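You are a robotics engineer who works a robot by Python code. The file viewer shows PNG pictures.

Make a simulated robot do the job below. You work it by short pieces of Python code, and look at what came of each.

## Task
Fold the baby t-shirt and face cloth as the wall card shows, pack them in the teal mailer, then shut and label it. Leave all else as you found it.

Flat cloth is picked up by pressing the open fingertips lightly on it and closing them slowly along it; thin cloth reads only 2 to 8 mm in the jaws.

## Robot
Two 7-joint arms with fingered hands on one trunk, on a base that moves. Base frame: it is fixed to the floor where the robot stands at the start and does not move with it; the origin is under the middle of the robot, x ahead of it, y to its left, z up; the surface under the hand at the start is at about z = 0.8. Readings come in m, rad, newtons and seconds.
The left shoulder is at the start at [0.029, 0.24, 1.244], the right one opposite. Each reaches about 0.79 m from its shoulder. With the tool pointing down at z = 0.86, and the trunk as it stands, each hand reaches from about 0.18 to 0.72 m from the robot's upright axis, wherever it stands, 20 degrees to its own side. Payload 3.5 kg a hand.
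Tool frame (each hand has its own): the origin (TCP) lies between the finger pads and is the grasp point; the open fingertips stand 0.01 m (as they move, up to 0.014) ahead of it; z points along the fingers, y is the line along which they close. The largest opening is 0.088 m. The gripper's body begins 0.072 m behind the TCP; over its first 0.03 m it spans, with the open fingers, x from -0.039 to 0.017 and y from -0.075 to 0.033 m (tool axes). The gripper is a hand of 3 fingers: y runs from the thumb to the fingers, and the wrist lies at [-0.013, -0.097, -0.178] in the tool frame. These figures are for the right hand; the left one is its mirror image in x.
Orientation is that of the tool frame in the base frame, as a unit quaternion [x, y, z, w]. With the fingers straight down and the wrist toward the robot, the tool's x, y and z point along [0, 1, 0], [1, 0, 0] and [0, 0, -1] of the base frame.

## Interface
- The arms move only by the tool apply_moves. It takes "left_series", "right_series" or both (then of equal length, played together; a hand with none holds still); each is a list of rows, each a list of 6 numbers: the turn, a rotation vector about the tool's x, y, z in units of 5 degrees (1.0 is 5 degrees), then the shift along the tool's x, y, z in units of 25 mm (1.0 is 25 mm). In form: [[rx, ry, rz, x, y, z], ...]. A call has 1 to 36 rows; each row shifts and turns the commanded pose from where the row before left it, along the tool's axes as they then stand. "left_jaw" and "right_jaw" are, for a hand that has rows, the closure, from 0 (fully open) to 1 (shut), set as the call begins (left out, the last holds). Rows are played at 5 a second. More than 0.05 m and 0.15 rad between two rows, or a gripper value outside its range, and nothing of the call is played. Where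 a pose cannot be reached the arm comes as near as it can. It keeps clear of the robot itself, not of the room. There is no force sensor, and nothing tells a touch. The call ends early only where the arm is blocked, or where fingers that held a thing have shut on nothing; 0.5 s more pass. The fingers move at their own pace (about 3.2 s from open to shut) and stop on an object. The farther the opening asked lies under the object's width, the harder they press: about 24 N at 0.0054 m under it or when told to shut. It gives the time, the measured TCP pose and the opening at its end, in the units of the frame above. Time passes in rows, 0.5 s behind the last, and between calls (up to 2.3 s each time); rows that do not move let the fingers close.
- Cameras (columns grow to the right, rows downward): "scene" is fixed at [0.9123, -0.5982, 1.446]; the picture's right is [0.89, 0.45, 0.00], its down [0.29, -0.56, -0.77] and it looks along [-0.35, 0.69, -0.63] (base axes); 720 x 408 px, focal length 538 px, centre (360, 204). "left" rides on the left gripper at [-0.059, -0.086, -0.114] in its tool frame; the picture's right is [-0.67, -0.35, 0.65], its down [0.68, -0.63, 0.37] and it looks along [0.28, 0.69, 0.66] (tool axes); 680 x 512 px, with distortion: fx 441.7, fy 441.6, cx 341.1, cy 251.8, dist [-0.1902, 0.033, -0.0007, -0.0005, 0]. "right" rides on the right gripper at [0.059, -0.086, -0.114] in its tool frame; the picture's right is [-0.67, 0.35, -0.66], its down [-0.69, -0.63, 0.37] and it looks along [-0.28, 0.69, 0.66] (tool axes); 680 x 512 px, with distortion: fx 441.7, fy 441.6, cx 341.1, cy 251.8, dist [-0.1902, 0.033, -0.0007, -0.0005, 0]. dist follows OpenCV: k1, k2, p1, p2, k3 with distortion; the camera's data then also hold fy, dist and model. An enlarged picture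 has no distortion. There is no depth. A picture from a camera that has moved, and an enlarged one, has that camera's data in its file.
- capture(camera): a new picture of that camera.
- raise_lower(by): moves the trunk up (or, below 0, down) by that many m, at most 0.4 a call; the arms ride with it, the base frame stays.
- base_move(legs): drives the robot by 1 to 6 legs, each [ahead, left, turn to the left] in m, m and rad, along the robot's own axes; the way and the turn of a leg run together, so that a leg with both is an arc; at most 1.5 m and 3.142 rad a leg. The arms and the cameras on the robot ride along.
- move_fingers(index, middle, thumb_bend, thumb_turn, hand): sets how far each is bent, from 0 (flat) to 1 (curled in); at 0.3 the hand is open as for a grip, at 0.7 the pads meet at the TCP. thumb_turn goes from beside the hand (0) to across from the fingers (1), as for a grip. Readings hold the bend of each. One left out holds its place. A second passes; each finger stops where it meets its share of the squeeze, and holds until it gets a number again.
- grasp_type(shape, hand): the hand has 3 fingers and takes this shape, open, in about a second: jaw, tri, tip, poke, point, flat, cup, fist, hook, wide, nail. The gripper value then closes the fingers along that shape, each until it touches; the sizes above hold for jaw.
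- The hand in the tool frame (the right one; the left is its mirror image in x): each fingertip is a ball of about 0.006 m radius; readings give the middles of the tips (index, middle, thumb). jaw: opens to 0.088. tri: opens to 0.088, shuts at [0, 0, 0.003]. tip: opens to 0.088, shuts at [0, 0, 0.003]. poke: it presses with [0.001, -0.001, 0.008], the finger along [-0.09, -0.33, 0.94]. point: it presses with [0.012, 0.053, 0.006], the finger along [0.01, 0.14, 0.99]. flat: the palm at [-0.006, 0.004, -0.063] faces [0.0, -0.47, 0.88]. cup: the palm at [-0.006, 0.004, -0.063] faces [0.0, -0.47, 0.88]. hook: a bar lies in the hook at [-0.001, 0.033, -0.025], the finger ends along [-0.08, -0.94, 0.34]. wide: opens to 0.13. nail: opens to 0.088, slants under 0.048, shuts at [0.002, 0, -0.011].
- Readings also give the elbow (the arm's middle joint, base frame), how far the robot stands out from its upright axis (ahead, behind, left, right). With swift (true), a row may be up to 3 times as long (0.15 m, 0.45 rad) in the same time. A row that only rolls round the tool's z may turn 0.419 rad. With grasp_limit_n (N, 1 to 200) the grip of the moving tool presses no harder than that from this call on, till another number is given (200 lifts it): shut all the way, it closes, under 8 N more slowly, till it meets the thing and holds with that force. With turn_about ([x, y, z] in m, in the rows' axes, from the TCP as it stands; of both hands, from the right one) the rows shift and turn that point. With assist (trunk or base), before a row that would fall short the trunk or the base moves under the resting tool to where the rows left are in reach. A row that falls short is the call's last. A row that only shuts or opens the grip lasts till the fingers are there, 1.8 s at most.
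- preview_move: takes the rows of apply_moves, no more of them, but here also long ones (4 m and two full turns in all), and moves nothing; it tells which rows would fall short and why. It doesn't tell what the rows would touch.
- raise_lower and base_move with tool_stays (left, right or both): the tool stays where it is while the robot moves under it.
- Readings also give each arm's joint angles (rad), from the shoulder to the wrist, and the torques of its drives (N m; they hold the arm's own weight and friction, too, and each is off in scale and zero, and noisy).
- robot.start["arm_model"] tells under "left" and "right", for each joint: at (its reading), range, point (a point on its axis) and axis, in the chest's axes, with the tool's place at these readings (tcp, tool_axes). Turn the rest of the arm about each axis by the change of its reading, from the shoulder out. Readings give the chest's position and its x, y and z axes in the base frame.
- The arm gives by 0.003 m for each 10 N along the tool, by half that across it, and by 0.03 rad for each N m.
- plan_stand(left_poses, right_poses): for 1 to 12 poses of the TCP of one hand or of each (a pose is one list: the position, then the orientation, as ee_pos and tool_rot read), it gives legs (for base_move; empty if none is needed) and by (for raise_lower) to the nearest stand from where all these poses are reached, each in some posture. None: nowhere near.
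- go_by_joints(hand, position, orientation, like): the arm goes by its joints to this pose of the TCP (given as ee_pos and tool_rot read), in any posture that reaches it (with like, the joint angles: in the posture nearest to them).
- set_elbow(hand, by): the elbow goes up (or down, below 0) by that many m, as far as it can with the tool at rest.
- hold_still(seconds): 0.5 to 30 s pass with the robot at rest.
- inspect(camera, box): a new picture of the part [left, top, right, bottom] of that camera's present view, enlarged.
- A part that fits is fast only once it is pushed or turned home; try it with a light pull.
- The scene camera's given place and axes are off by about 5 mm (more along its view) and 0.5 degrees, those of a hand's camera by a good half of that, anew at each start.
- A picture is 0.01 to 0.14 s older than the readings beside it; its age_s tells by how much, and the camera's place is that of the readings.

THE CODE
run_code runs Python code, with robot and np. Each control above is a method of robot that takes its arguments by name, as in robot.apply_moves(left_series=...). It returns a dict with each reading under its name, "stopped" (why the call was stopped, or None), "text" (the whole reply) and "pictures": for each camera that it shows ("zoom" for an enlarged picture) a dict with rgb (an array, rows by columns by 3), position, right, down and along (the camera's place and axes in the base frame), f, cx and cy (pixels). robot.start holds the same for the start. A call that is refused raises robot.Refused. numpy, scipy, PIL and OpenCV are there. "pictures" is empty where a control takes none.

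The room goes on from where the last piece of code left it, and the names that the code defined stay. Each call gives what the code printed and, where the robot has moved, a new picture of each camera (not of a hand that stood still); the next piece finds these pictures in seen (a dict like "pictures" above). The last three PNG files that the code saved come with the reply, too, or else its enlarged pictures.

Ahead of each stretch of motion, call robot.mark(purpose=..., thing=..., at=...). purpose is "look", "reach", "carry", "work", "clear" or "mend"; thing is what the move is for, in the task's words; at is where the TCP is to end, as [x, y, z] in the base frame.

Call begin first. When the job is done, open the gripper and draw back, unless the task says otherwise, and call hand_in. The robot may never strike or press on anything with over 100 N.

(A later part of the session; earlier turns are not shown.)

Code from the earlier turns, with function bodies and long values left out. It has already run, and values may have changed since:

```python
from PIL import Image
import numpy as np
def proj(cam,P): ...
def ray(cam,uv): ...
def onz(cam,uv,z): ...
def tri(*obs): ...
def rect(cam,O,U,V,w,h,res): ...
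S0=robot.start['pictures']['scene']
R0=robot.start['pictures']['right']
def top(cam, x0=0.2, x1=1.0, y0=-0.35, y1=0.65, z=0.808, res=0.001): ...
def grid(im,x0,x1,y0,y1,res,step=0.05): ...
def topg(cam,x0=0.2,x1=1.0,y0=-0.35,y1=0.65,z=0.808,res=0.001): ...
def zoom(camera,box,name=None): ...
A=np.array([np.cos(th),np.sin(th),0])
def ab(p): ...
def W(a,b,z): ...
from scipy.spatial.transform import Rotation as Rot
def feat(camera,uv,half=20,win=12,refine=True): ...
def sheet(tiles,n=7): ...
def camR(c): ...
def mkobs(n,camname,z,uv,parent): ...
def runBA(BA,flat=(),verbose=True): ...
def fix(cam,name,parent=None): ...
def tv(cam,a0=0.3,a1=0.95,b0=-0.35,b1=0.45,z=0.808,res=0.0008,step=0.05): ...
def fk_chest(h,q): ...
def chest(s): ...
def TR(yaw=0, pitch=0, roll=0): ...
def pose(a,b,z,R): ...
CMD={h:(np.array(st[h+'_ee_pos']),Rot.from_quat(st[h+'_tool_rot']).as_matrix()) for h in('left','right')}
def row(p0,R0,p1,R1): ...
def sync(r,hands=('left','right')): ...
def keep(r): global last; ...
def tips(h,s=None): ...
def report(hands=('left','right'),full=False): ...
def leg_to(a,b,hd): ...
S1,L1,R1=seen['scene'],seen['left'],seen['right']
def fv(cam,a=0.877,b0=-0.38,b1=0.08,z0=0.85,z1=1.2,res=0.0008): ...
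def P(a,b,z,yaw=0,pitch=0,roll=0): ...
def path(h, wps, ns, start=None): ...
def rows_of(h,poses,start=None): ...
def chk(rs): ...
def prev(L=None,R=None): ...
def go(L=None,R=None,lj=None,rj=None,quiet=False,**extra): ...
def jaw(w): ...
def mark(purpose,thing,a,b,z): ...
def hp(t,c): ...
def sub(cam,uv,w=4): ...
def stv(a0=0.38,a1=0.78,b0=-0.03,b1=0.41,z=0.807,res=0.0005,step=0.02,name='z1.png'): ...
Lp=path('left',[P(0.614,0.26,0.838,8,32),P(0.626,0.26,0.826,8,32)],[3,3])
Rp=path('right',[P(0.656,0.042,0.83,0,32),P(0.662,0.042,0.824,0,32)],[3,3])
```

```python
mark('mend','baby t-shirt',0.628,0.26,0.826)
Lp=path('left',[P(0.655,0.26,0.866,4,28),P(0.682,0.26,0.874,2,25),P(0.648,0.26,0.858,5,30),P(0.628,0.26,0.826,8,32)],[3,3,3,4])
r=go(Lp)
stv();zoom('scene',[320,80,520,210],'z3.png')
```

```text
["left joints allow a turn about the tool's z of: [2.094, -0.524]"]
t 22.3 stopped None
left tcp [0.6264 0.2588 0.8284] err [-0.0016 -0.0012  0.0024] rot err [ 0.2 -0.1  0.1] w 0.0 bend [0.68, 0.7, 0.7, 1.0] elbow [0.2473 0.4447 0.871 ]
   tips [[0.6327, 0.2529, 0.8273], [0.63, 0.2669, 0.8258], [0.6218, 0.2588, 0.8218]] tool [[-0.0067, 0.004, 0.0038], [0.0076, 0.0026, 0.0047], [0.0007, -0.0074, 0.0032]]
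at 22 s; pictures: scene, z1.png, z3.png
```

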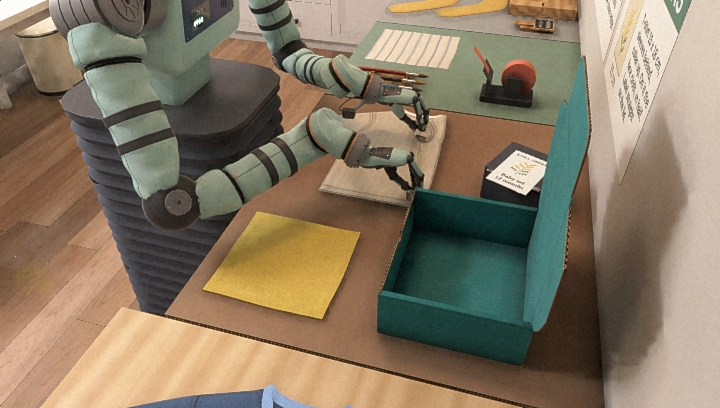

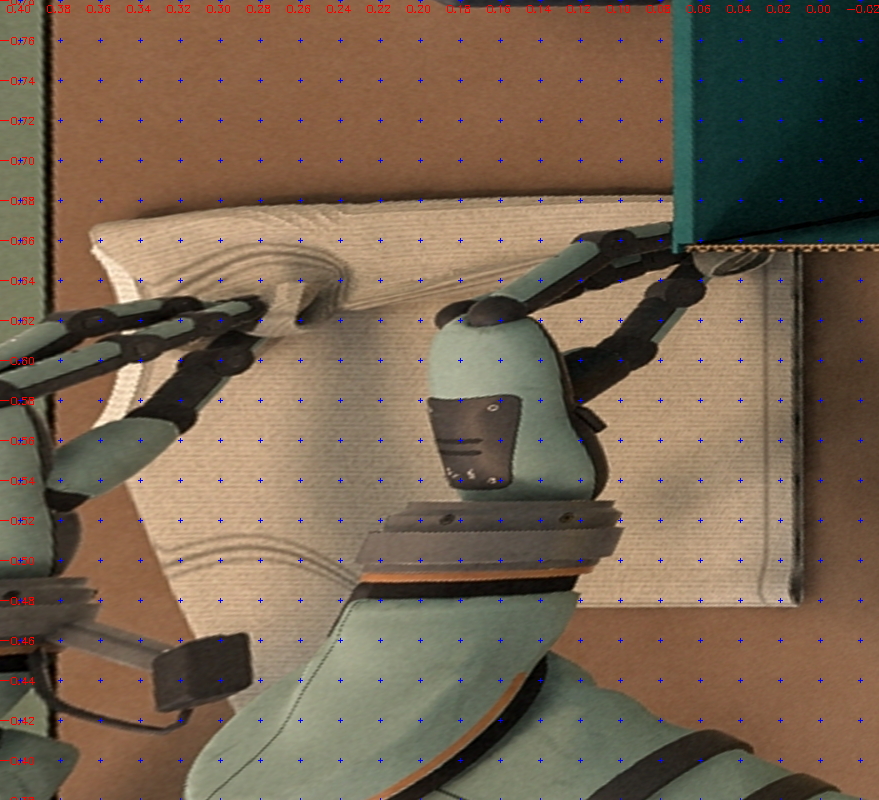

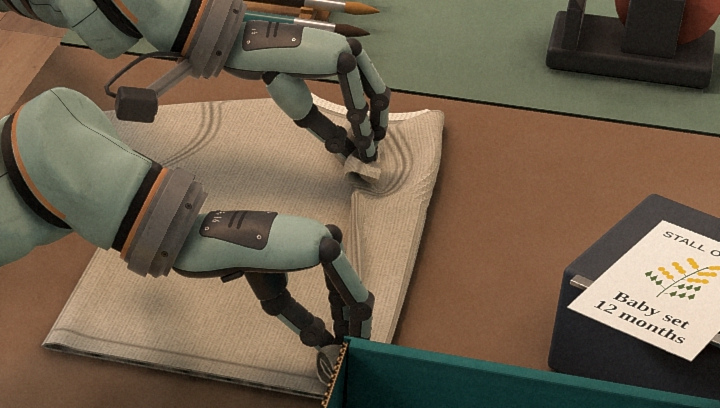

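```python
Lp=path('left',[P(0.612,0.26,0.828,8,14),P(0.565,0.258,0.826,10,2),P(0.50,0.256,0.84,12,0),P(0.443,0.255,0.832,14,0)],[5,4,3,4])
Rp=path('right',[P(0.648,0.042,0.826,0,14),P(0.602,0.042,0.825,0,2),P(0.54,0.042,0.838,0,0),P(0.49,0.042,0.832,0,0)],[5,4,3,4])
t=prev(Lp+[P(0.443,0.255,0.81,14,0),P(0.52,0.26,0.875,5,-15),P(0.59,0.26,0.826,-8,-32)],Rp+[P(0.49,0.042,0.81,0,0),P(0.53,0.042,0.84,0,-15),P(0.556,0.042,0.824,0,-32)])
if 'every row' in t:
    mark('clear','baby t-shirt',0.49,0.042,0.832)
    r=go(Lp,Rp,lj=jaw(0.034),rj=jaw(0.029));report(full=True)
    stv();zoom('scene',[320,80,520,210],'z3.png')
```

```text
{'left_series': (19, (0.101, 0.373)), 'right_series': (19, (0.05, 0.297))} every row is in reach
left fingertips at the last pose, as now bent (base frame): [[0.534, 0.355, 0.822], [0.533, 0.369, 0.823], [0.524, 0.362, 0.828]]
right fingertips at the last pose, as now bent (base frame): [[0.535, 0.145, 0.824], [0.54, 0.133, 0.82], [0.532, 0.138, 0.827]]
["left joints allow a turn about the tool's z of: [6.109, -0.524]", "right joints allow a turn about the tool's z of: [0.698, -5.76]"]
t 26.1 stopped None
left tcp [0.4419 0.2538 0.8335] err [-0.0011 -0.0012  0.0015] rot err [-0.2 -0.3  0.1] w 0.0336 bend [0.54, 0.54, 0.55, 1.0] elbow [0.1811 0.4273 0.862 ]
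   tips [[0.4655, 0.2548, 0.8308], [0.4621, 0.2686, 0.8307], [0.4189, 0.248, 0.8304]] tool [[-0.0047, 0.0232, 0.0028], [0.0095, 0.0232, 0.0028], [-0.0001, -0.0237, 0.003]]
right tcp [0.4888 0.0412 0.8334] err [-0.0012 -0.0008  0.0014] rot err [0.1 0.2 0. ] w 0.0295 bend [0.57, 0.57, 0.57, 1.0] elbow [ 0.2391 -0.171   0.872 ]
   tips [[0.5099, 0.0463, 0.8307], [0.5092, 0.0315, 0.8296], [0.4678, 0.042, 0.8302]] tool [[0.0051, 0.0211, 0.0027], [-0.0098, 0.0204, 0.0037], [0.0007, -0.021, 0.0033]]
t 26.1 stopped None
left tcp [0.4419 0.2538 0.8335] err [-0.0011 -0.0012  0.0015] rot err [-0.2 -0.3  0.1] w 0.0336 bend [0.54, 0.54, 0.55, 1.0] elbow [0.1811 0.4273 0.862 ]
   tips [[0.4655, 0.2548, 0.8308], [0.4621, 0.2686, 0.8307], [0.4189, 0.248, 0.8304]] tool [[-0.0047, 0.0232, 0.0028], [0.0095, 0.0232, 0.0028], [-0.0001, -0.0237, 0.003]]
   q [0.054, 0.223, -0.742, 2.431, 0.412, -2.33, 1.696] tau [3.15, -2.03, 0.73, 3.87, -0.22, -0.08, 0.04]
right tcp [0.4888 0.0412 0.8334] err [-0.0012 -0.0008  0.0014] rot err [0.1 0.2 0. ] w 0.0295 bend [0.57, 0.57, 0.57, 1.0] elbow [ 0.2391 -0.171   0.872 ]
   tips [[0.5099, 0.0463, 0.8307], [0.5092, 0.0315, 0.8296], [0.4678, 0.042, 0.8302]] tool [[0.0051, 0.0211, 0.0027], [-0.0098, 0.0204, 0.0037], [0.0007, -0.021, 0.0033]]
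   q [0.232, 0.309, -0.674, 2.328, 0.606, -2.168, 1.511] tau [4.41, 0.16, 1.55, 3.93, -0.15, 0.0, 0.05]
base [0.1342 0.1426 0.    ] 10.485127650894064 chest [0.1406 0.1398 1.1644] [[0.9764, 0.1777, -0.1231], [-0.179, 0.9838, 0.0001], [0.1211, 0.022, 0.9924]] [0.41, 0.26, 0.36, 0.38] [-0.241, 0.214]
at 26 s; pictures: scene, right, left, z1.png, z3.png
```

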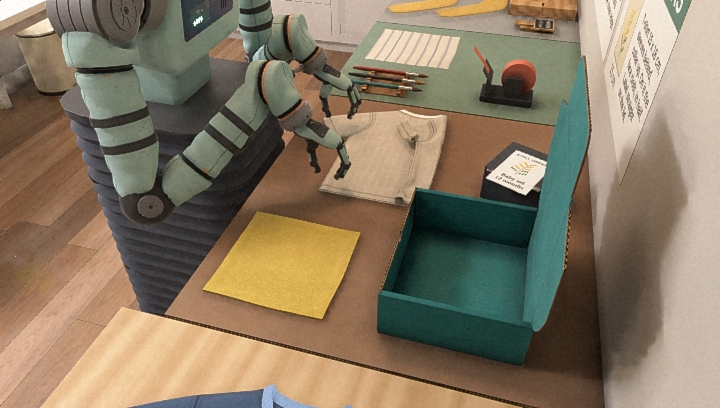

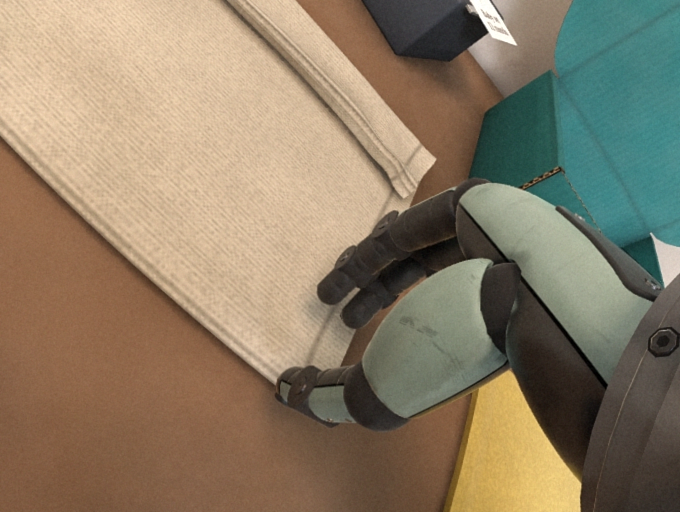

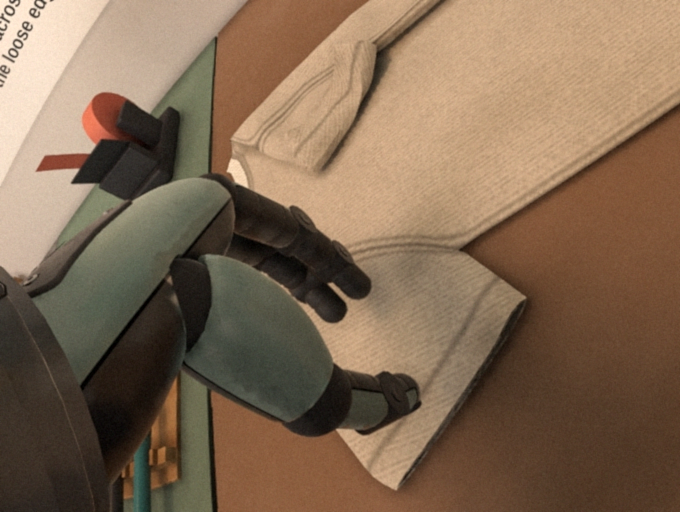

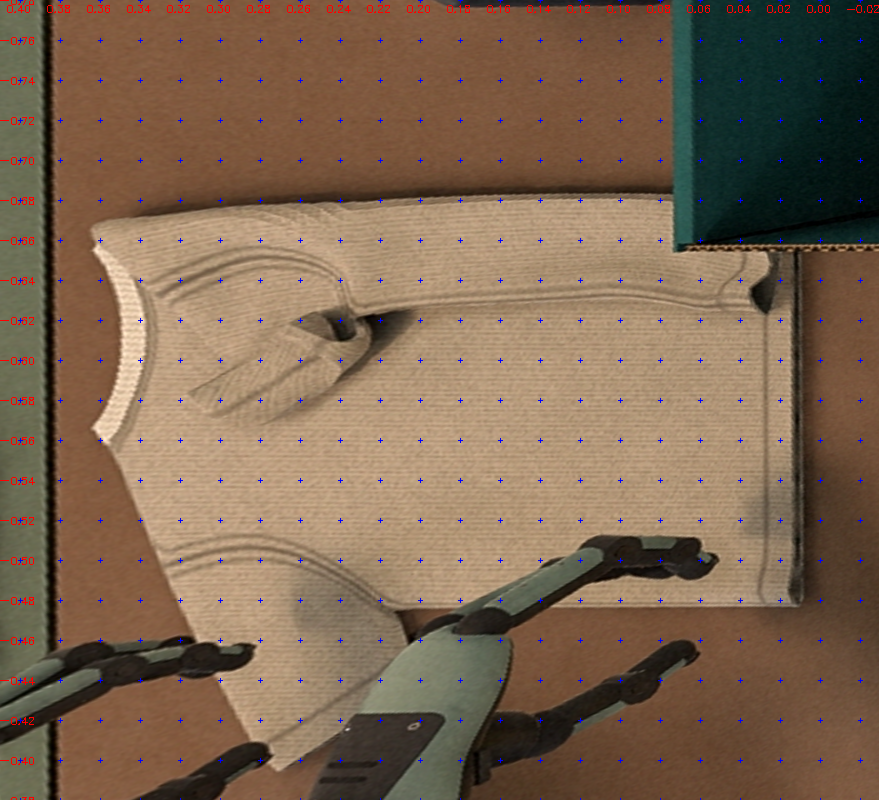

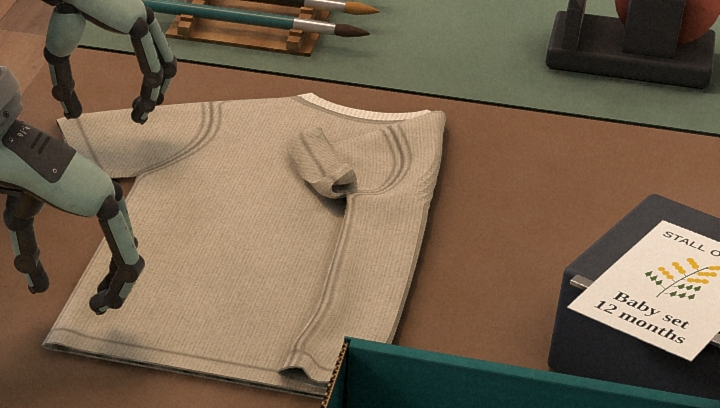

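```python
mark('reach','baby t-shirt',0.4905,0.042,0.8085)
Lp=path('left',[P(0.427,0.252,0.819,18),P(0.427,0.252,0.8082,18)],[3,3])
Rp=path('right',[P(0.4905,0.042,0.819,0),P(0.4905,0.042,0.8085,0)],[3,3])
r=go(Lp,Rp)
zoom('right',[200,210,420,430],'z1.png');zoom('left',[270,230,490,450],'z2.png')
```

```text
["left joints allow a turn about the tool's z of: [6.283, -0.349]", "right joints allow a turn about the tool's z of: [0.698, -5.585]"]
t 27.6 stopped None
left tcp [0.4258 0.2515 0.811 ] err [-0.0012 -0.0005  0.0028] rot err [-0.2 -0.3 -0. ] w 0.0336 bend [0.54, 0.54, 0.55, 1.0] elbow [0.1674 0.4359 0.864 ]
   tips [[0.4493, 0.2542, 0.8083], [0.4449, 0.2677, 0.8082], [0.4033, 0.244, 0.8079]] tool [[-0.0047, 0.0232, 0.0028], [0.0095, 0.0232, 0.0028], [-0.0001, -0.0237, 0.003]]
right tcp [0.4894 0.0416 0.8116] err [-0.0011 -0.0004  0.0031] rot err [-0.   0.2  0. ] w 0.0295 bend [0.57, 0.58, 0.57, 1.0] elbow [ 0.2401 -0.1874  0.877 ]
   tips [[0.5093, 0.0466, 0.808], [0.5098, 0.0319, 0.8079], [0.4684, 0.0424, 0.8083]] tool [[0.0049, 0.0199, 0.0036], [-0.0098, 0.0204, 0.0037], [0.0007, -0.021, 0.0033]]
at 28 s; pictures: scene, right, left, z1.png, z2.png
```

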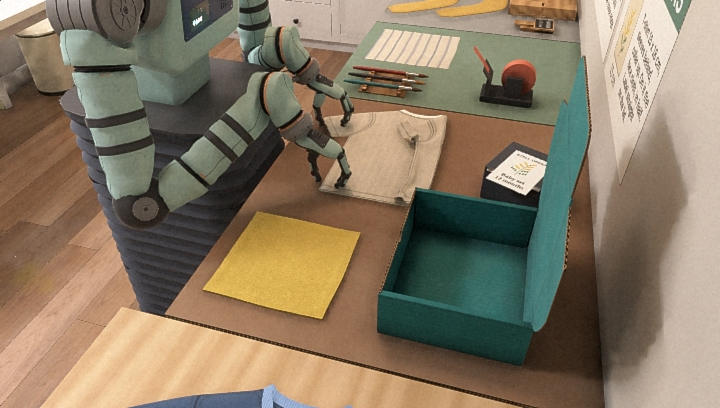

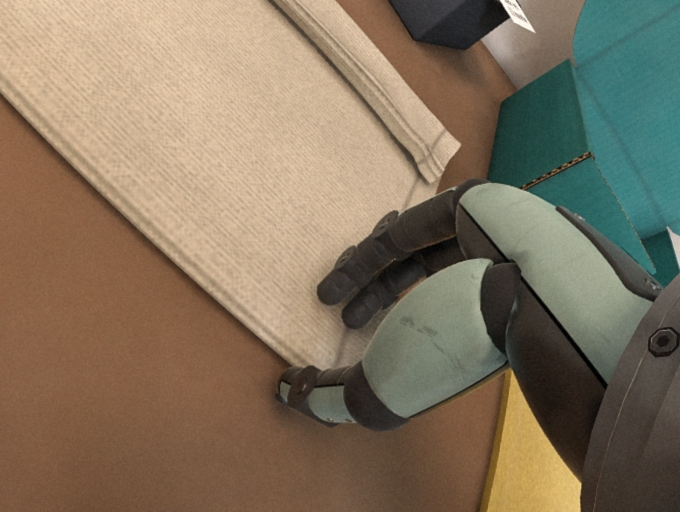

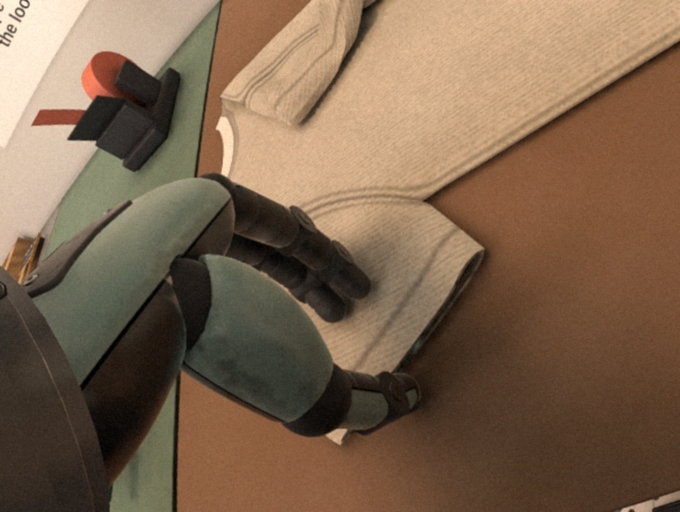

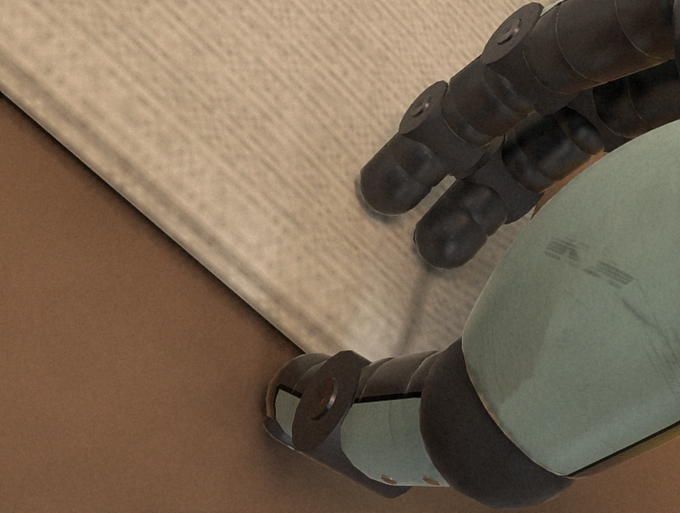

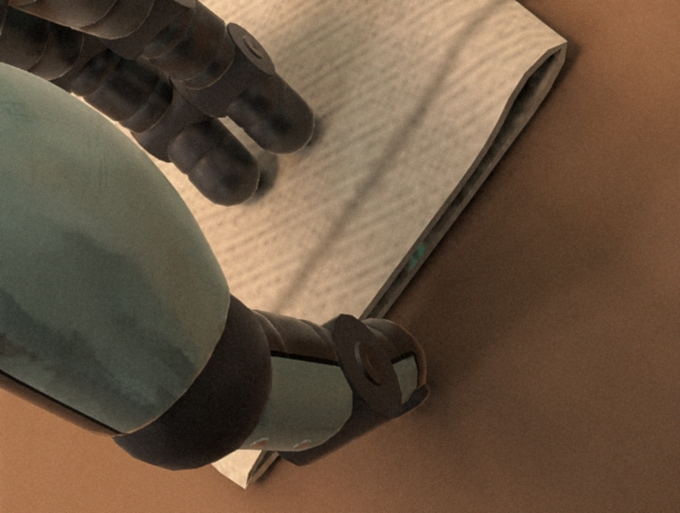

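```python
mark('reach','baby t-shirt',0.5065,0.042,0.8088)
Lp=path('left',[P(0.444,0.2575,0.8085,18)],[5]);Lp+=[Lp[-1]]*2
Rp=path('right',[P(0.5065,0.042,0.8088,0)],[5]);Rp+=[Rp[-1]]*2
r=go(Lp,Rp,lj=1,rj=1)
zoom('right',[200,210,420,430],'z1.png');zoom('left',[270,210,490,430],'z2.png');zoom('scene',[290,90,460,210],'z3.png')
```

```text
["left joints allow a turn about the tool's z of: [6.109, -0.524]", "right joints allow a turn about the tool's z of: [0.698, -5.585]"]
t 29.5 stopped None
left tcp [0.4428 0.2562 0.8119] err [-0.0012 -0.0013  0.0034] rot err [-0.2 -0.3 -0. ] w 0.0 bend [0.7, 0.71, 0.7, 1.0] elbow [0.1784 0.4349 0.8629]
   tips [[0.4472, 0.2513, 0.8074], [0.4415, 0.266, 0.8083], [0.4341, 0.253, 0.8071]] tool [[-0.006, 0.0026, 0.0045], [0.0098, 0.0018, 0.0036], [-0.0003, -0.0093, 0.0048]]
right tcp [0.5054 0.0417 0.8121] err [-0.0011 -0.0003  0.0033] rot err [ 0.1  0.2 -0.2] w 0.0 bend [0.69, 0.71, 0.7, 1.0] elbow [ 0.2518 -0.1845  0.878 ]
   tips [[0.5095, 0.0477, 0.8089], [0.5068, 0.0332, 0.8085], [0.4971, 0.0415, 0.8081]] tool [[0.0059, 0.0041, 0.0032], [-0.0086, 0.0013, 0.0036], [-0.0002, -0.0083, 0.004]]
at 30 s; pictures: scene, right, left, z1.png, z2.png, z3.png
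```

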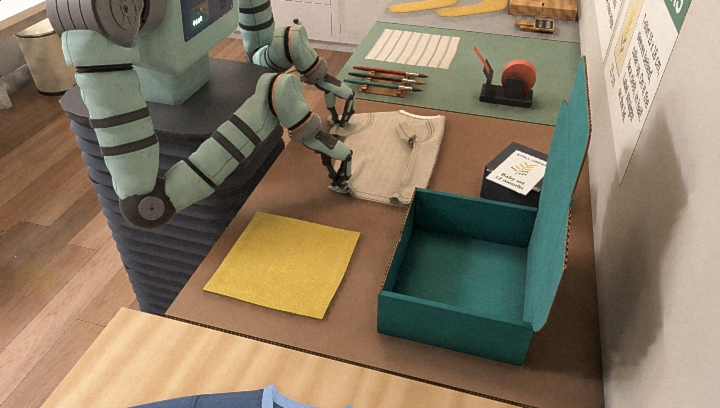

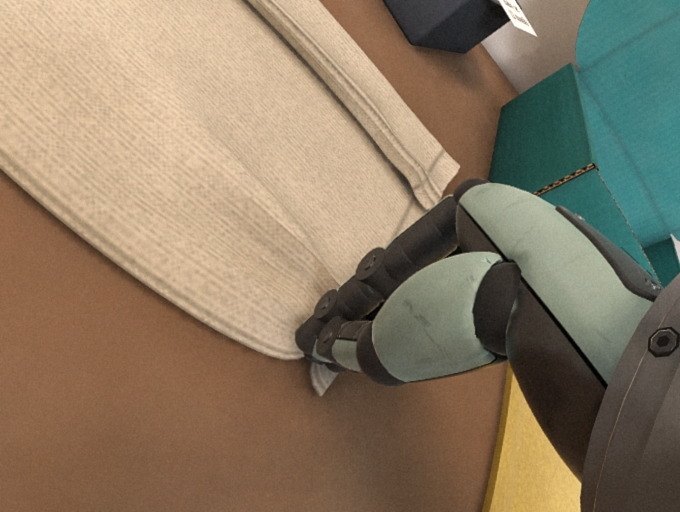

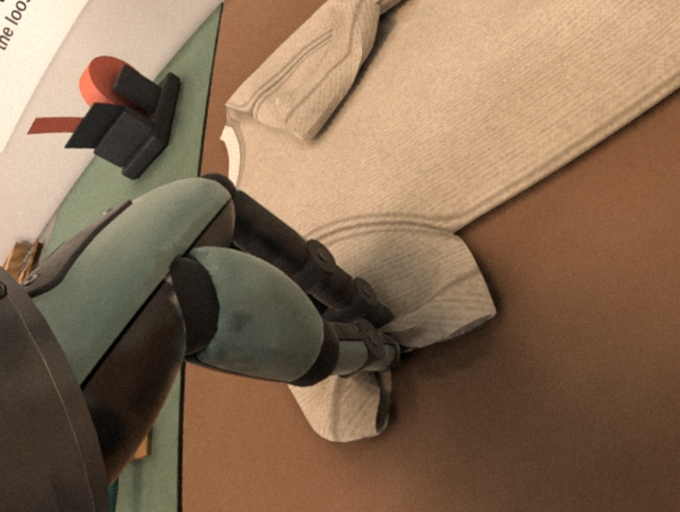

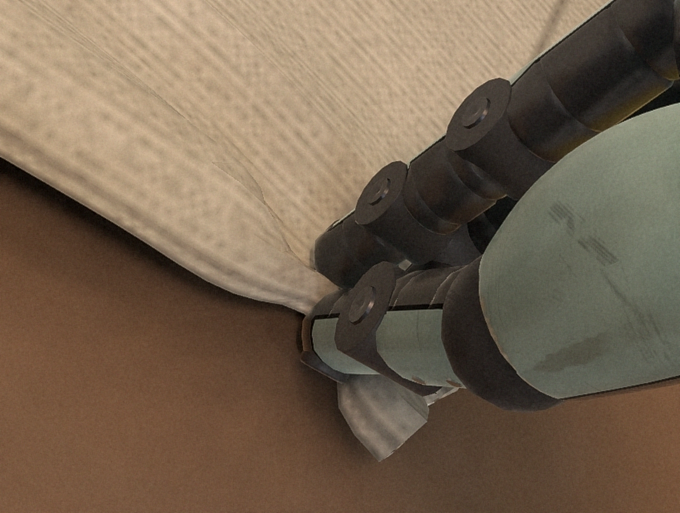

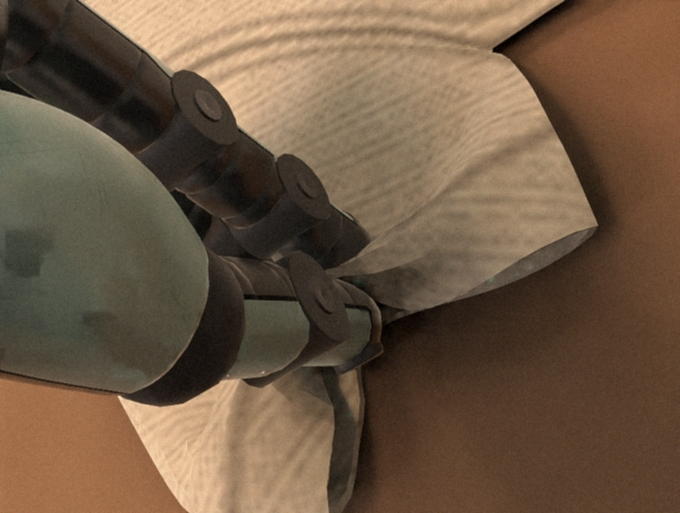

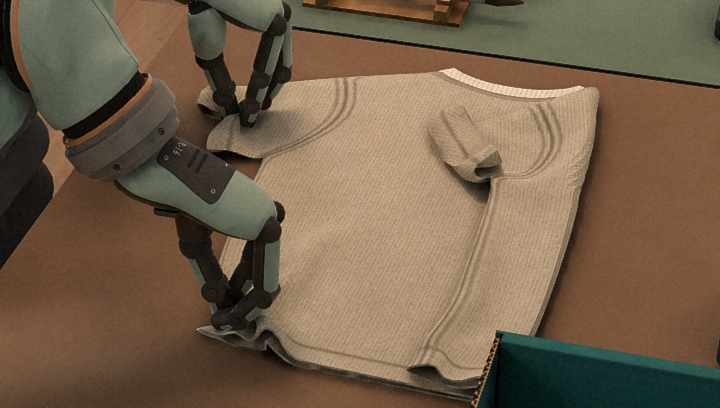

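```python
mark('work','baby t-shirt',0.556,0.04,0.825)
Lp=path('left',[P(0.462,0.258,0.848,14,-4),P(0.525,0.259,0.876,5,-15),P(0.574,0.26,0.862,-4,-26),P(0.596,0.26,0.836,-9,-32)],[4,4,4,4])
Rp=path('right',[P(0.513,0.042,0.826,0,-4),P(0.532,0.041,0.839,0,-15),P(0.549,0.04,0.836,0,-26),P(0.556,0.04,0.825,0,-32)],[4,4,4,4])
r=go(Lp,Rp)
stv();zoom('scene',[300,80,500,210],'z3.png')
```

```text
["left joints allow a turn about the tool's z of: [1.92, -1.571]", "right joints allow a turn about the tool's z of: [1.571, -2.269]"]
t 34.9 stopped None
left tcp [0.5948 0.2596 0.8378] err [-0.0012 -0.0004  0.0018] rot err [-0.1 -0.2  0.1] w 0.0 bend [0.69, 0.71, 0.7, 1.0] elbow [0.4218 0.4869 0.997 ]
   tips [[0.5949, 0.2541, 0.8327], [0.5974, 0.2672, 0.8342], [0.5869, 0.2615, 0.8384]] tool [[-0.0054, 0.0035, 0.0039], [0.0079, 0.003, 0.0023], [0.0006, -0.0072, 0.0038]]
right tcp [0.555  0.04   0.8258] err [-0.001  -0.      0.0008] rot err [ 0.2  0.2 -0.2] w 0.0 bend [0.71, 0.71, 0.72, 1.0] elbow [ 0.3666 -0.1517  0.922 ]
   tips [[0.5534, 0.0466, 0.8235], [0.5558, 0.0293, 0.8223], [0.5527, 0.0376, 0.8255]] tool [[0.0066, -0.0001, 0.0028], [-0.0107, 0.0025, 0.0025], [-0.0024, -0.0018, 0.0015]]
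at 35 s; pictures: scene, right, left, z1.png, z3.png
```

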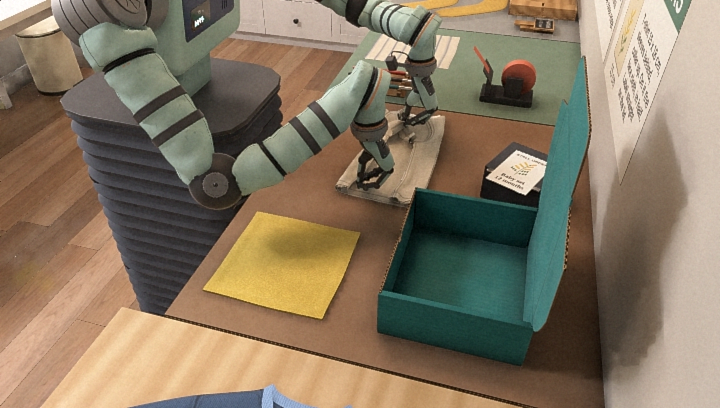

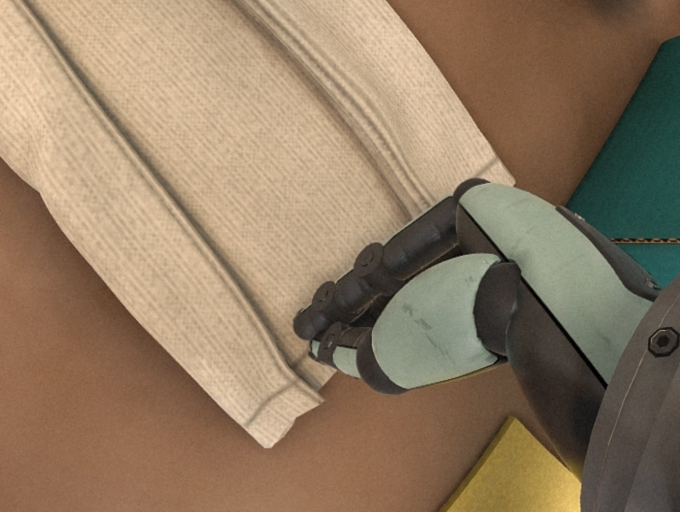

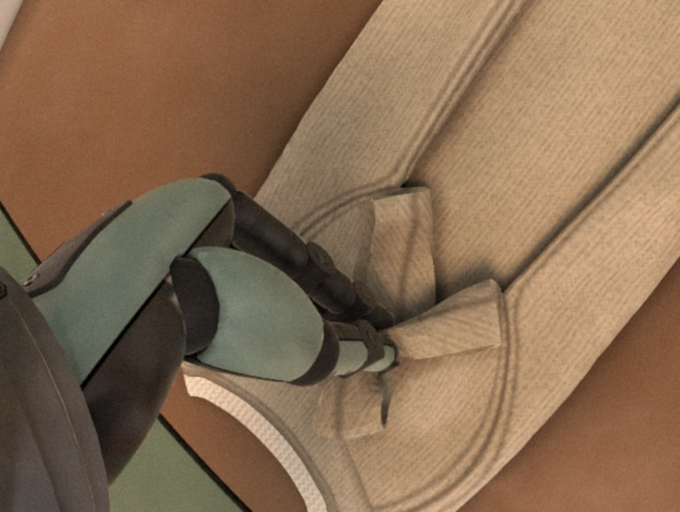

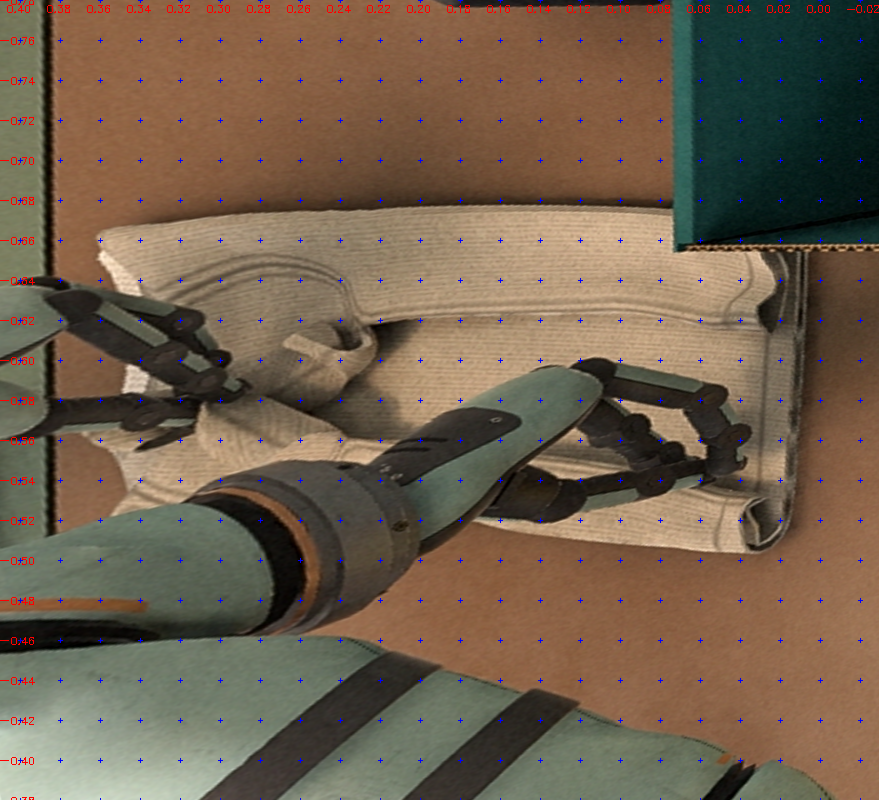

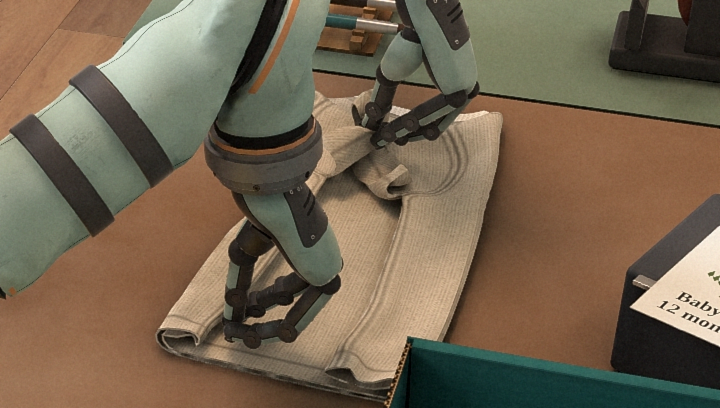

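```python
def htv(h,a0,a1,b0,b1,z=0.807,res=0.0005,step=0.02):
    c=robot.capture(camera=h)['pictures'][h]
    return tv(fix(c,h),a0,a1,b0,b1,z,res,step)
Image.fromarray(htv('right',0.46,0.72,-0.02,0.3,0.809,0.0004)).save('z1.png')
Image.fromarray(htv('left',0.46,0.72,0.08,0.4,0.809,0.0004)).save('z2.png')
zoom('right',[180,270,400,470],'z3.png')
print(r['text'])
```

```text
time_s: 34.9
left_ee_pos: [0.5382, 0.3627, 0.8378]
left_tool_rot: [0.672, 0.688, -0.198, -0.191]
left_gripper_width: 0.0
left_shape: jaw
left_bend: [0.69, 0.71, 0.7, 1.0]
left_fingertips: [[-0.0054, 0.0035, 0.0039], [0.0079, 0.003, 0.0023], [0.0006, -0.0072, 0.0038]]
left_joint angles: [0.902, 0.574, -0.747, 1.646, 1.63, -2.138, 1.518]
left_joint torques: [11.98, 2.94, 4.91, 2.33, -0.11, 0.06, 0.01]
left_elbow: [0.327, 0.555, 0.997]
right_ee_pos: [0.5387, 0.1395, 0.8258]
right_tool_rot: [0.614, 0.739, -0.212, -0.179]
right_gripper_width: 0.0
right_shape: jaw
right_bend: [0.71, 0.71, 0.72, 1.0]
right_fingertips: [[0.0066, -0.0001, 0.0028], [-0.0107, 0.0025, 0.0025], [-0.0024, -0.0018, 0.0015]]
right_joint angles: [0.654, 0.295, -0.478, 1.773, 1.571, -2.606, 1.831]
right_joint torques: [9.87, 0.96, 3.14, 3.24, -0.04, 0.13, 0.01]
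right_elbow: [0.388, -0.083, 0.922]
left joints allow a turn about the tool's z of: [1.92, -1.571]
right joints allow a turn about the tool's z of: [1.571, -2.269]
trunk travel left (down, up): [-0.241, 0.214]
robot x, y, heading: [0.1062, 0.1645, 0.183]
stands out: [0.53, 0.26, 0.42, 0.36]
chest position: [0.1147, 0.1636, 1.1642]
chest axes: [[0.9762, 0.1776, -0.1248], [-0.179, 0.9838, -0.0002], [0.1227, 0.0226, 0.9922]]
at 35 s; pictures: z1.png, z2.png, z3.png
```

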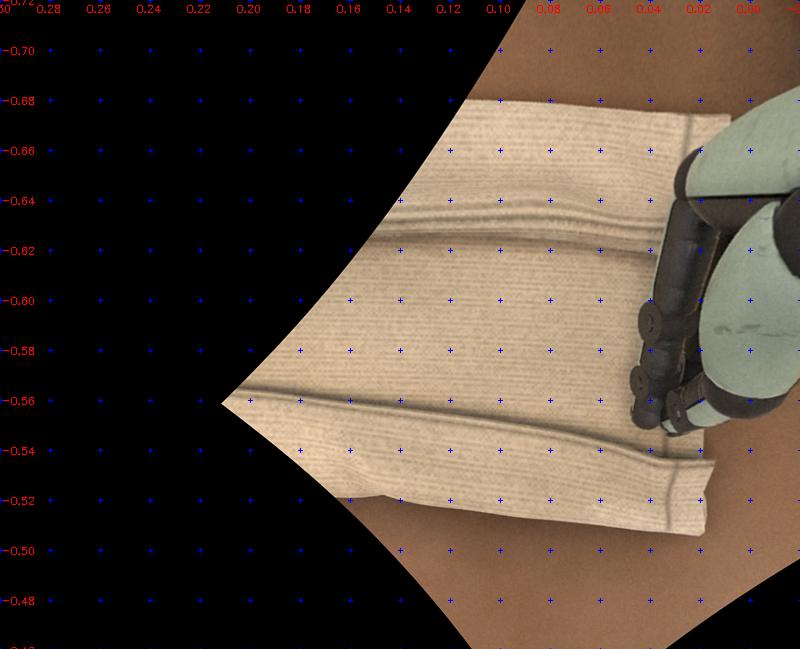

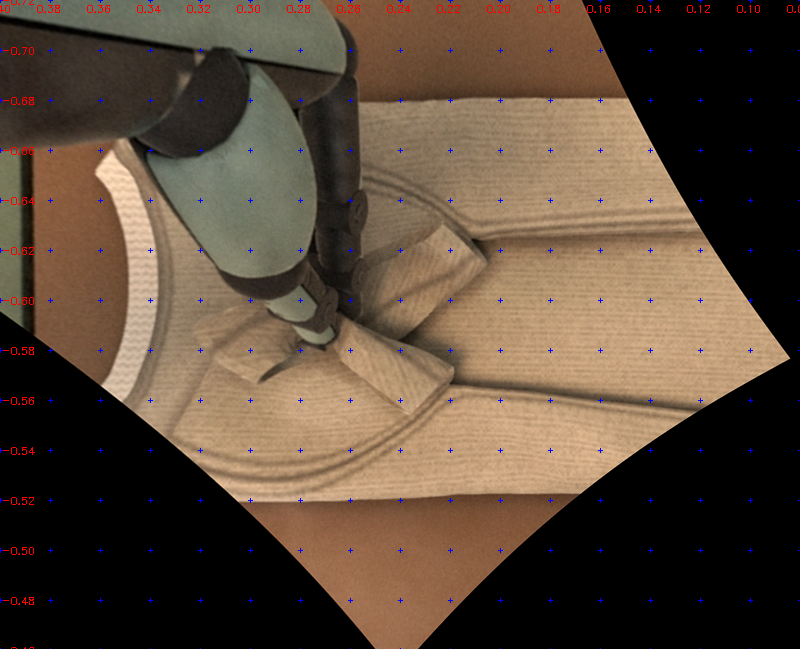

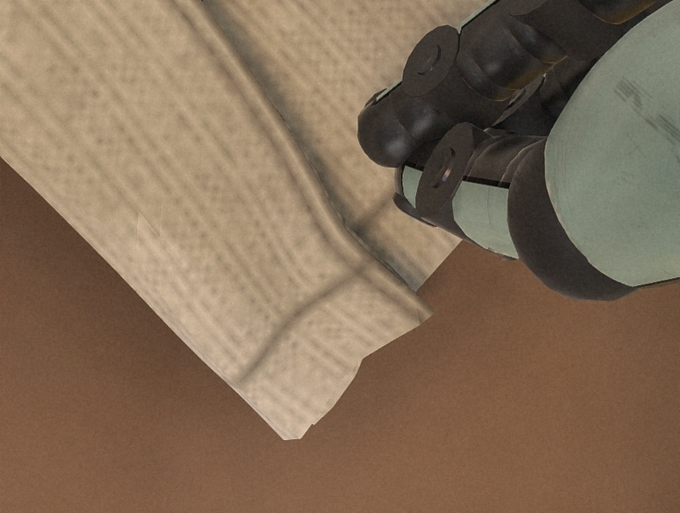

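```python
mark('mend','baby t-shirt',0.551,0.05,0.8195)
Rp=path('right',[P(0.535,0.046,0.838,0,-26),P(0.512,0.05,0.833,0,-20),P(0.514,0.05,0.8195,0,-20),P(0.551,0.05,0.819,0,-20)],[2,2,3,7])
Lp=[CMD['left']]*7+path('left',[P(0.606,0.26,0.842,-9,-32),P(0.616,0.26,0.838,-9,-32)],[3,4])
r=go(Lp,Rp)
Image.fromarray(htv('right',0.46,0.72,-0.02,0.3,0.809,0.0004)).save('z1.png')
Image.fromarray(htv('left',0.46,0.72,0.08,0.4,0.809,0.0004)).save('z2.png')
zoom('scene',[300,80,500,210],'z3.png')
```

```text
["left joints allow a turn about the tool's z of: [1.745, -1.571]", "right joints allow a turn about the tool's z of: [0.349, -2.618]"]
t 38.3 stopped None
left tcp [0.6148 0.2589 0.8403] err [-0.0012 -0.0011  0.0023] rot err [-0.1 -0.2  0. ] w 0.0 bend [0.69, 0.71, 0.7, 1.0] elbow [0.43   0.4762 1.002 ]
   tips [[0.6149, 0.2534, 0.8352], [0.6174, 0.2665, 0.8367], [0.6069, 0.2607, 0.8409]] tool [[-0.0054, 0.0035, 0.0039], [0.0079, 0.003, 0.0023], [0.0006, -0.0072, 0.0038]]
right tcp [0.5492 0.0497 0.8203] err [-0.0018 -0.0003  0.0013] rot err [ 0.4  0.1 -0.3] w 0.0 bend [0.74, 0.7, 0.7, 1.0] elbow [ 0.3571 -0.1814  0.924 ]
   tips [[0.5438, 0.0541, 0.8227], [0.5518, 0.0394, 0.8151], [0.5535, 0.0468, 0.8192]] tool [[0.0045, -0.0059, -0.0004], [-0.0103, 0.0042, 0.0039], [-0.0029, 0.0044, -0.0005]]
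at 39 s; pictures: scene, right, left, z1.png, z2.png, z3.png
```

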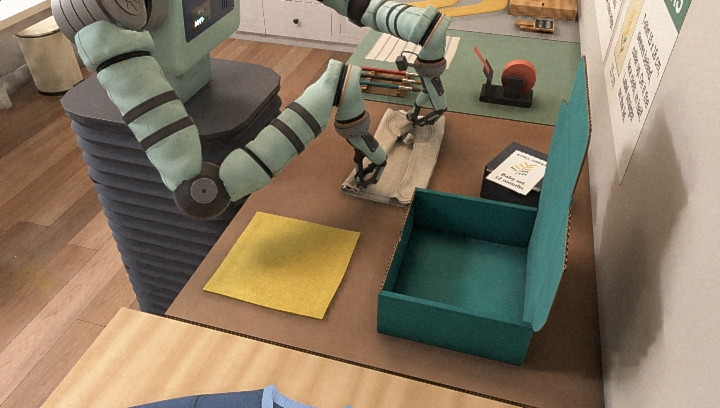

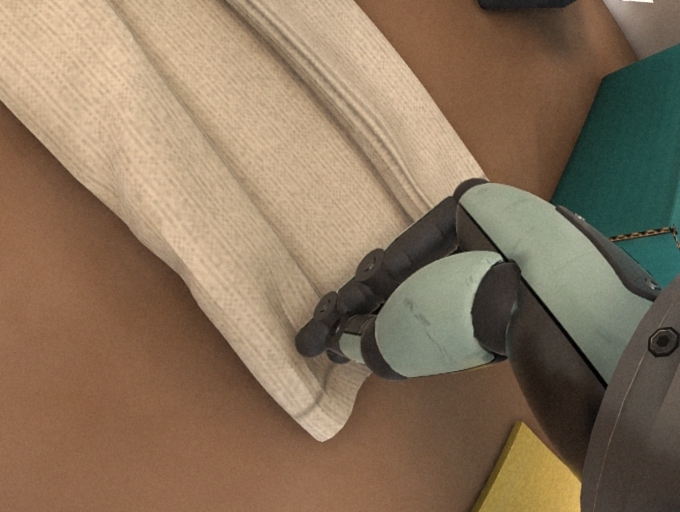

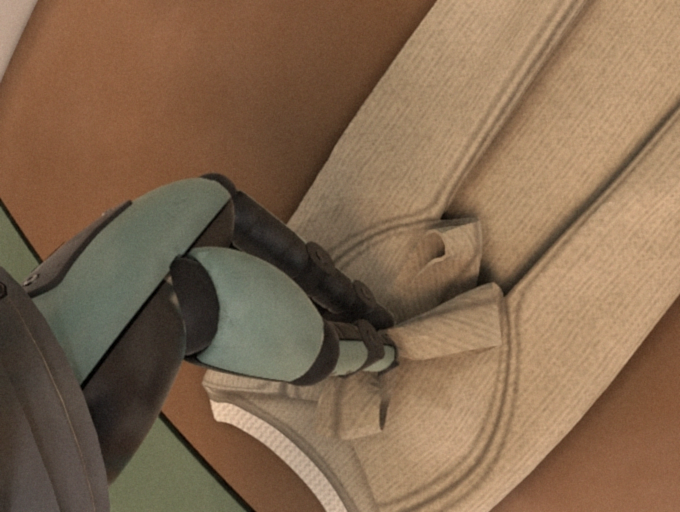

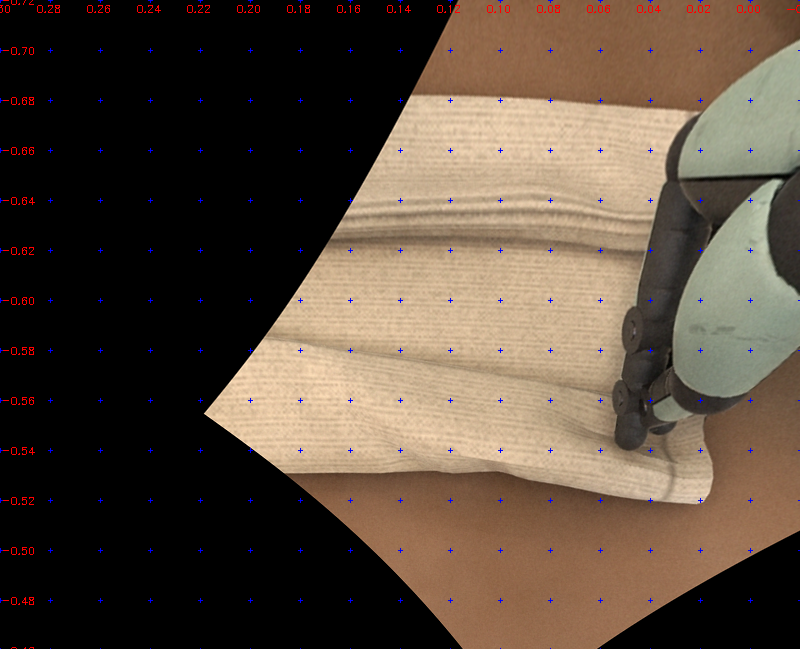

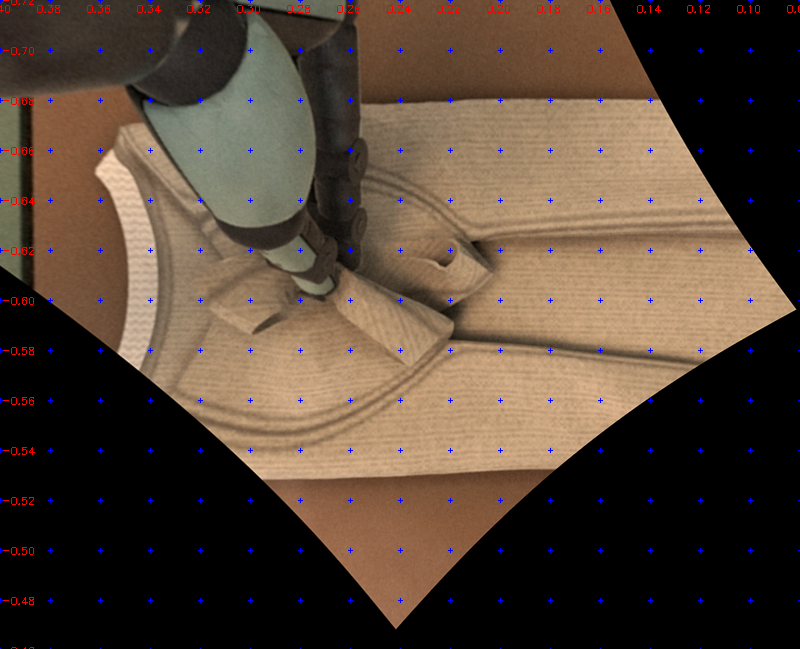

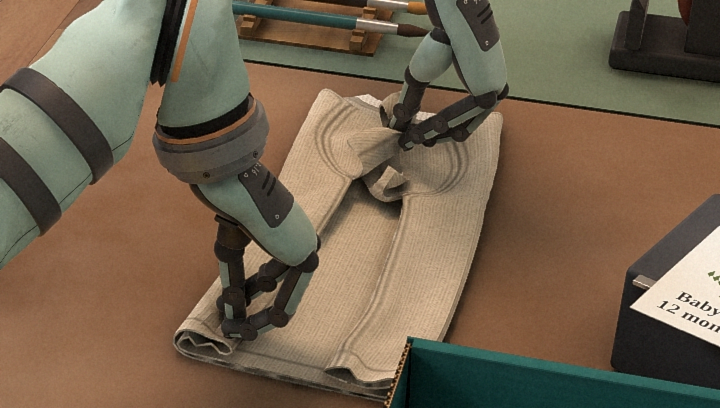

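```python
Zb=zoom('scene',[40,40,320,200],'z1.png')
s=fix(S0,'scene');r0=fix(R0,'right');r1=fix(R1,'right')
for z in (0.79,0.80,0.81,0.82,0.83):
    print(z,'corner',ab(onz(s,(123,307),z)),'edge',ab(onz(s,(400,367),z)),'R0',ab(onz(r0,(328,505),z)),ab(onz(r0,(372,290),z)))
```

```text
0.79 corner [ 0.2787 -0.3351  0.79  ] edge [ 0.7167 -0.3172  0.79  ] R0 [ 0.4    -0.3518  0.79  ] [ 0.6541 -0.3429  0.79  ]
0.8 corner [ 0.2865 -0.3415  0.8   ] edge [ 0.7178 -0.3238  0.8   ] R0 [ 0.3982 -0.3438  0.8   ] [ 0.6451 -0.3351  0.8   ]
0.81 corner [ 0.2942 -0.3479  0.81  ] edge [ 0.7188 -0.3305  0.81  ] R0 [ 0.3963 -0.3358  0.81  ] [ 0.6361 -0.3274  0.81  ]
0.82 corner [ 0.302  -0.3543  0.82  ] edge [ 0.7199 -0.3372  0.82  ] R0 [ 0.3944 -0.3278  0.82  ] [ 0.6271 -0.3196  0.82  ]
0.83 corner [ 0.3098 -0.3606  0.83  ] edge [ 0.721  -0.3438  0.83  ] R0 [ 0.3926 -0.3198  0.83  ] [ 0.6181 -0.3119  0.83  ]
at 41 s; pictures: z1.png
```

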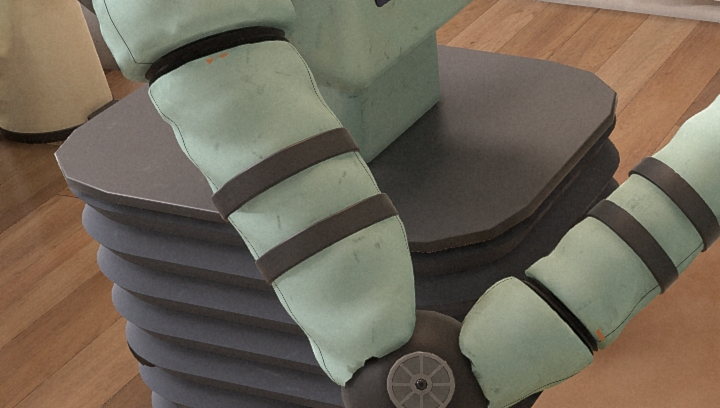

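```python
zb=fix(Zb,'scene')
for z in (0.82,0.85,0.88,0.91):
    print(z,[ab(onz(zb,uv,z))[:2].round(3).tolist() for uv in [(528,213),(614,112),(617,93),(590,71),(425,242),(120,198),(55,154),(438,44)]])
```

```text
0.82 [[0.245, 0.177], [0.241, 0.377], [0.228, 0.416], [0.181, 0.455], [0.182, 0.109], [-0.116, 0.097], [-0.228, 0.148], [-0.003, 0.47]]
0.85 [[0.271, 0.133], [0.267, 0.323], [0.254, 0.36], [0.21, 0.397], [0.211, 0.067], [-0.073, 0.056], [-0.179, 0.105], [0.035, 0.411]]
0.88 [[0.297, 0.088], [0.294, 0.268], [0.281, 0.304], [0.239, 0.339], [0.24, 0.026], [-0.029, 0.015], [-0.131, 0.061], [0.073, 0.352]]
0.91 [[0.323, 0.043], [0.32, 0.214], [0.308, 0.248], [0.268, 0.281], [0.269, -0.015], [0.014, -0.026], [-0.082, 0.018], [0.111, 0.294]]
at 41 s; pictures: none, as the robot has not moved
```

```python
L1_=path('left',[P(0.628,0.26,0.839,-9,-18),P(0.65,0.265,0.842,-12,-8),P(0.662,0.28,0.866,-22,-2)],[4,3,3])
R1_=path('right',[P(0.563,0.05,0.8205,0,-20),P(0.568,0.055,0.84,4,-14),P(0.562,0.08,0.865,14,-6)],[4,3,3])
L2_=path('left',[P(0.662,0.325,0.872,-55,0),P(0.66,0.345,0.858,-80,0)],[6,6],start=L1_[-1])
R2_=path('right',[P(0.552,0.23,0.875,48,0),P(0.545,0.325,0.858,75,0)],[6,6],start=R1_[-1])
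t=prev(L1_+L2_,R1_+R2_)
def lean(pr,deg):  # lean about the a axis; deg>0: fingers point to +b
    return (pr[0],Rot.from_rotvec(A*np.radians(deg)).as_matrix()@pr[1])
t2=prev([L2_[-1],P(0.66,0.345,0.81,-80),P(0.66,0.40,0.84,-80),lean(P(0.66,0.24,0.96,-80),15),lean(P(0.66,0.085,0.83,-80),32)],
        [R2_[-1],P(0.545,0.335,0.81,75),P(0.545,0.39,0.84,75),lean(P(0.545,0.23,0.96,75),15),lean(P(0.545,0.08,0.83,75),32)])
```

```text
{'left_series': (22, (0.013, 0.113)), 'right_series': (22, (0.03, 0.118))} every row is in reach
left fingertips at the last pose, as now bent (base frame): [[0.583, 0.453, 0.855], [0.595, 0.457, 0.856], [0.584, 0.464, 0.855]]
right fingertips at the last pose, as now bent (base frame): [[0.472, 0.411, 0.86], [0.487, 0.42, 0.856], [0.48, 0.421, 0.86]]
{'left_series': (5, (0.202, 1.344)), 'right_series': (5, (0.278, 1.348))} every row is in reach
left fingertips at the last pose, as now bent (base frame): [[0.629, 0.2, 0.827], [0.641, 0.204, 0.829], [0.63, 0.209, 0.833]]
right fingertips at the last pose, as now bent (base frame): [[0.516, 0.171, 0.828], [0.53, 0.181, 0.828], [0.524, 0.18, 0.833]]
at 43 s; pictures: scene
```

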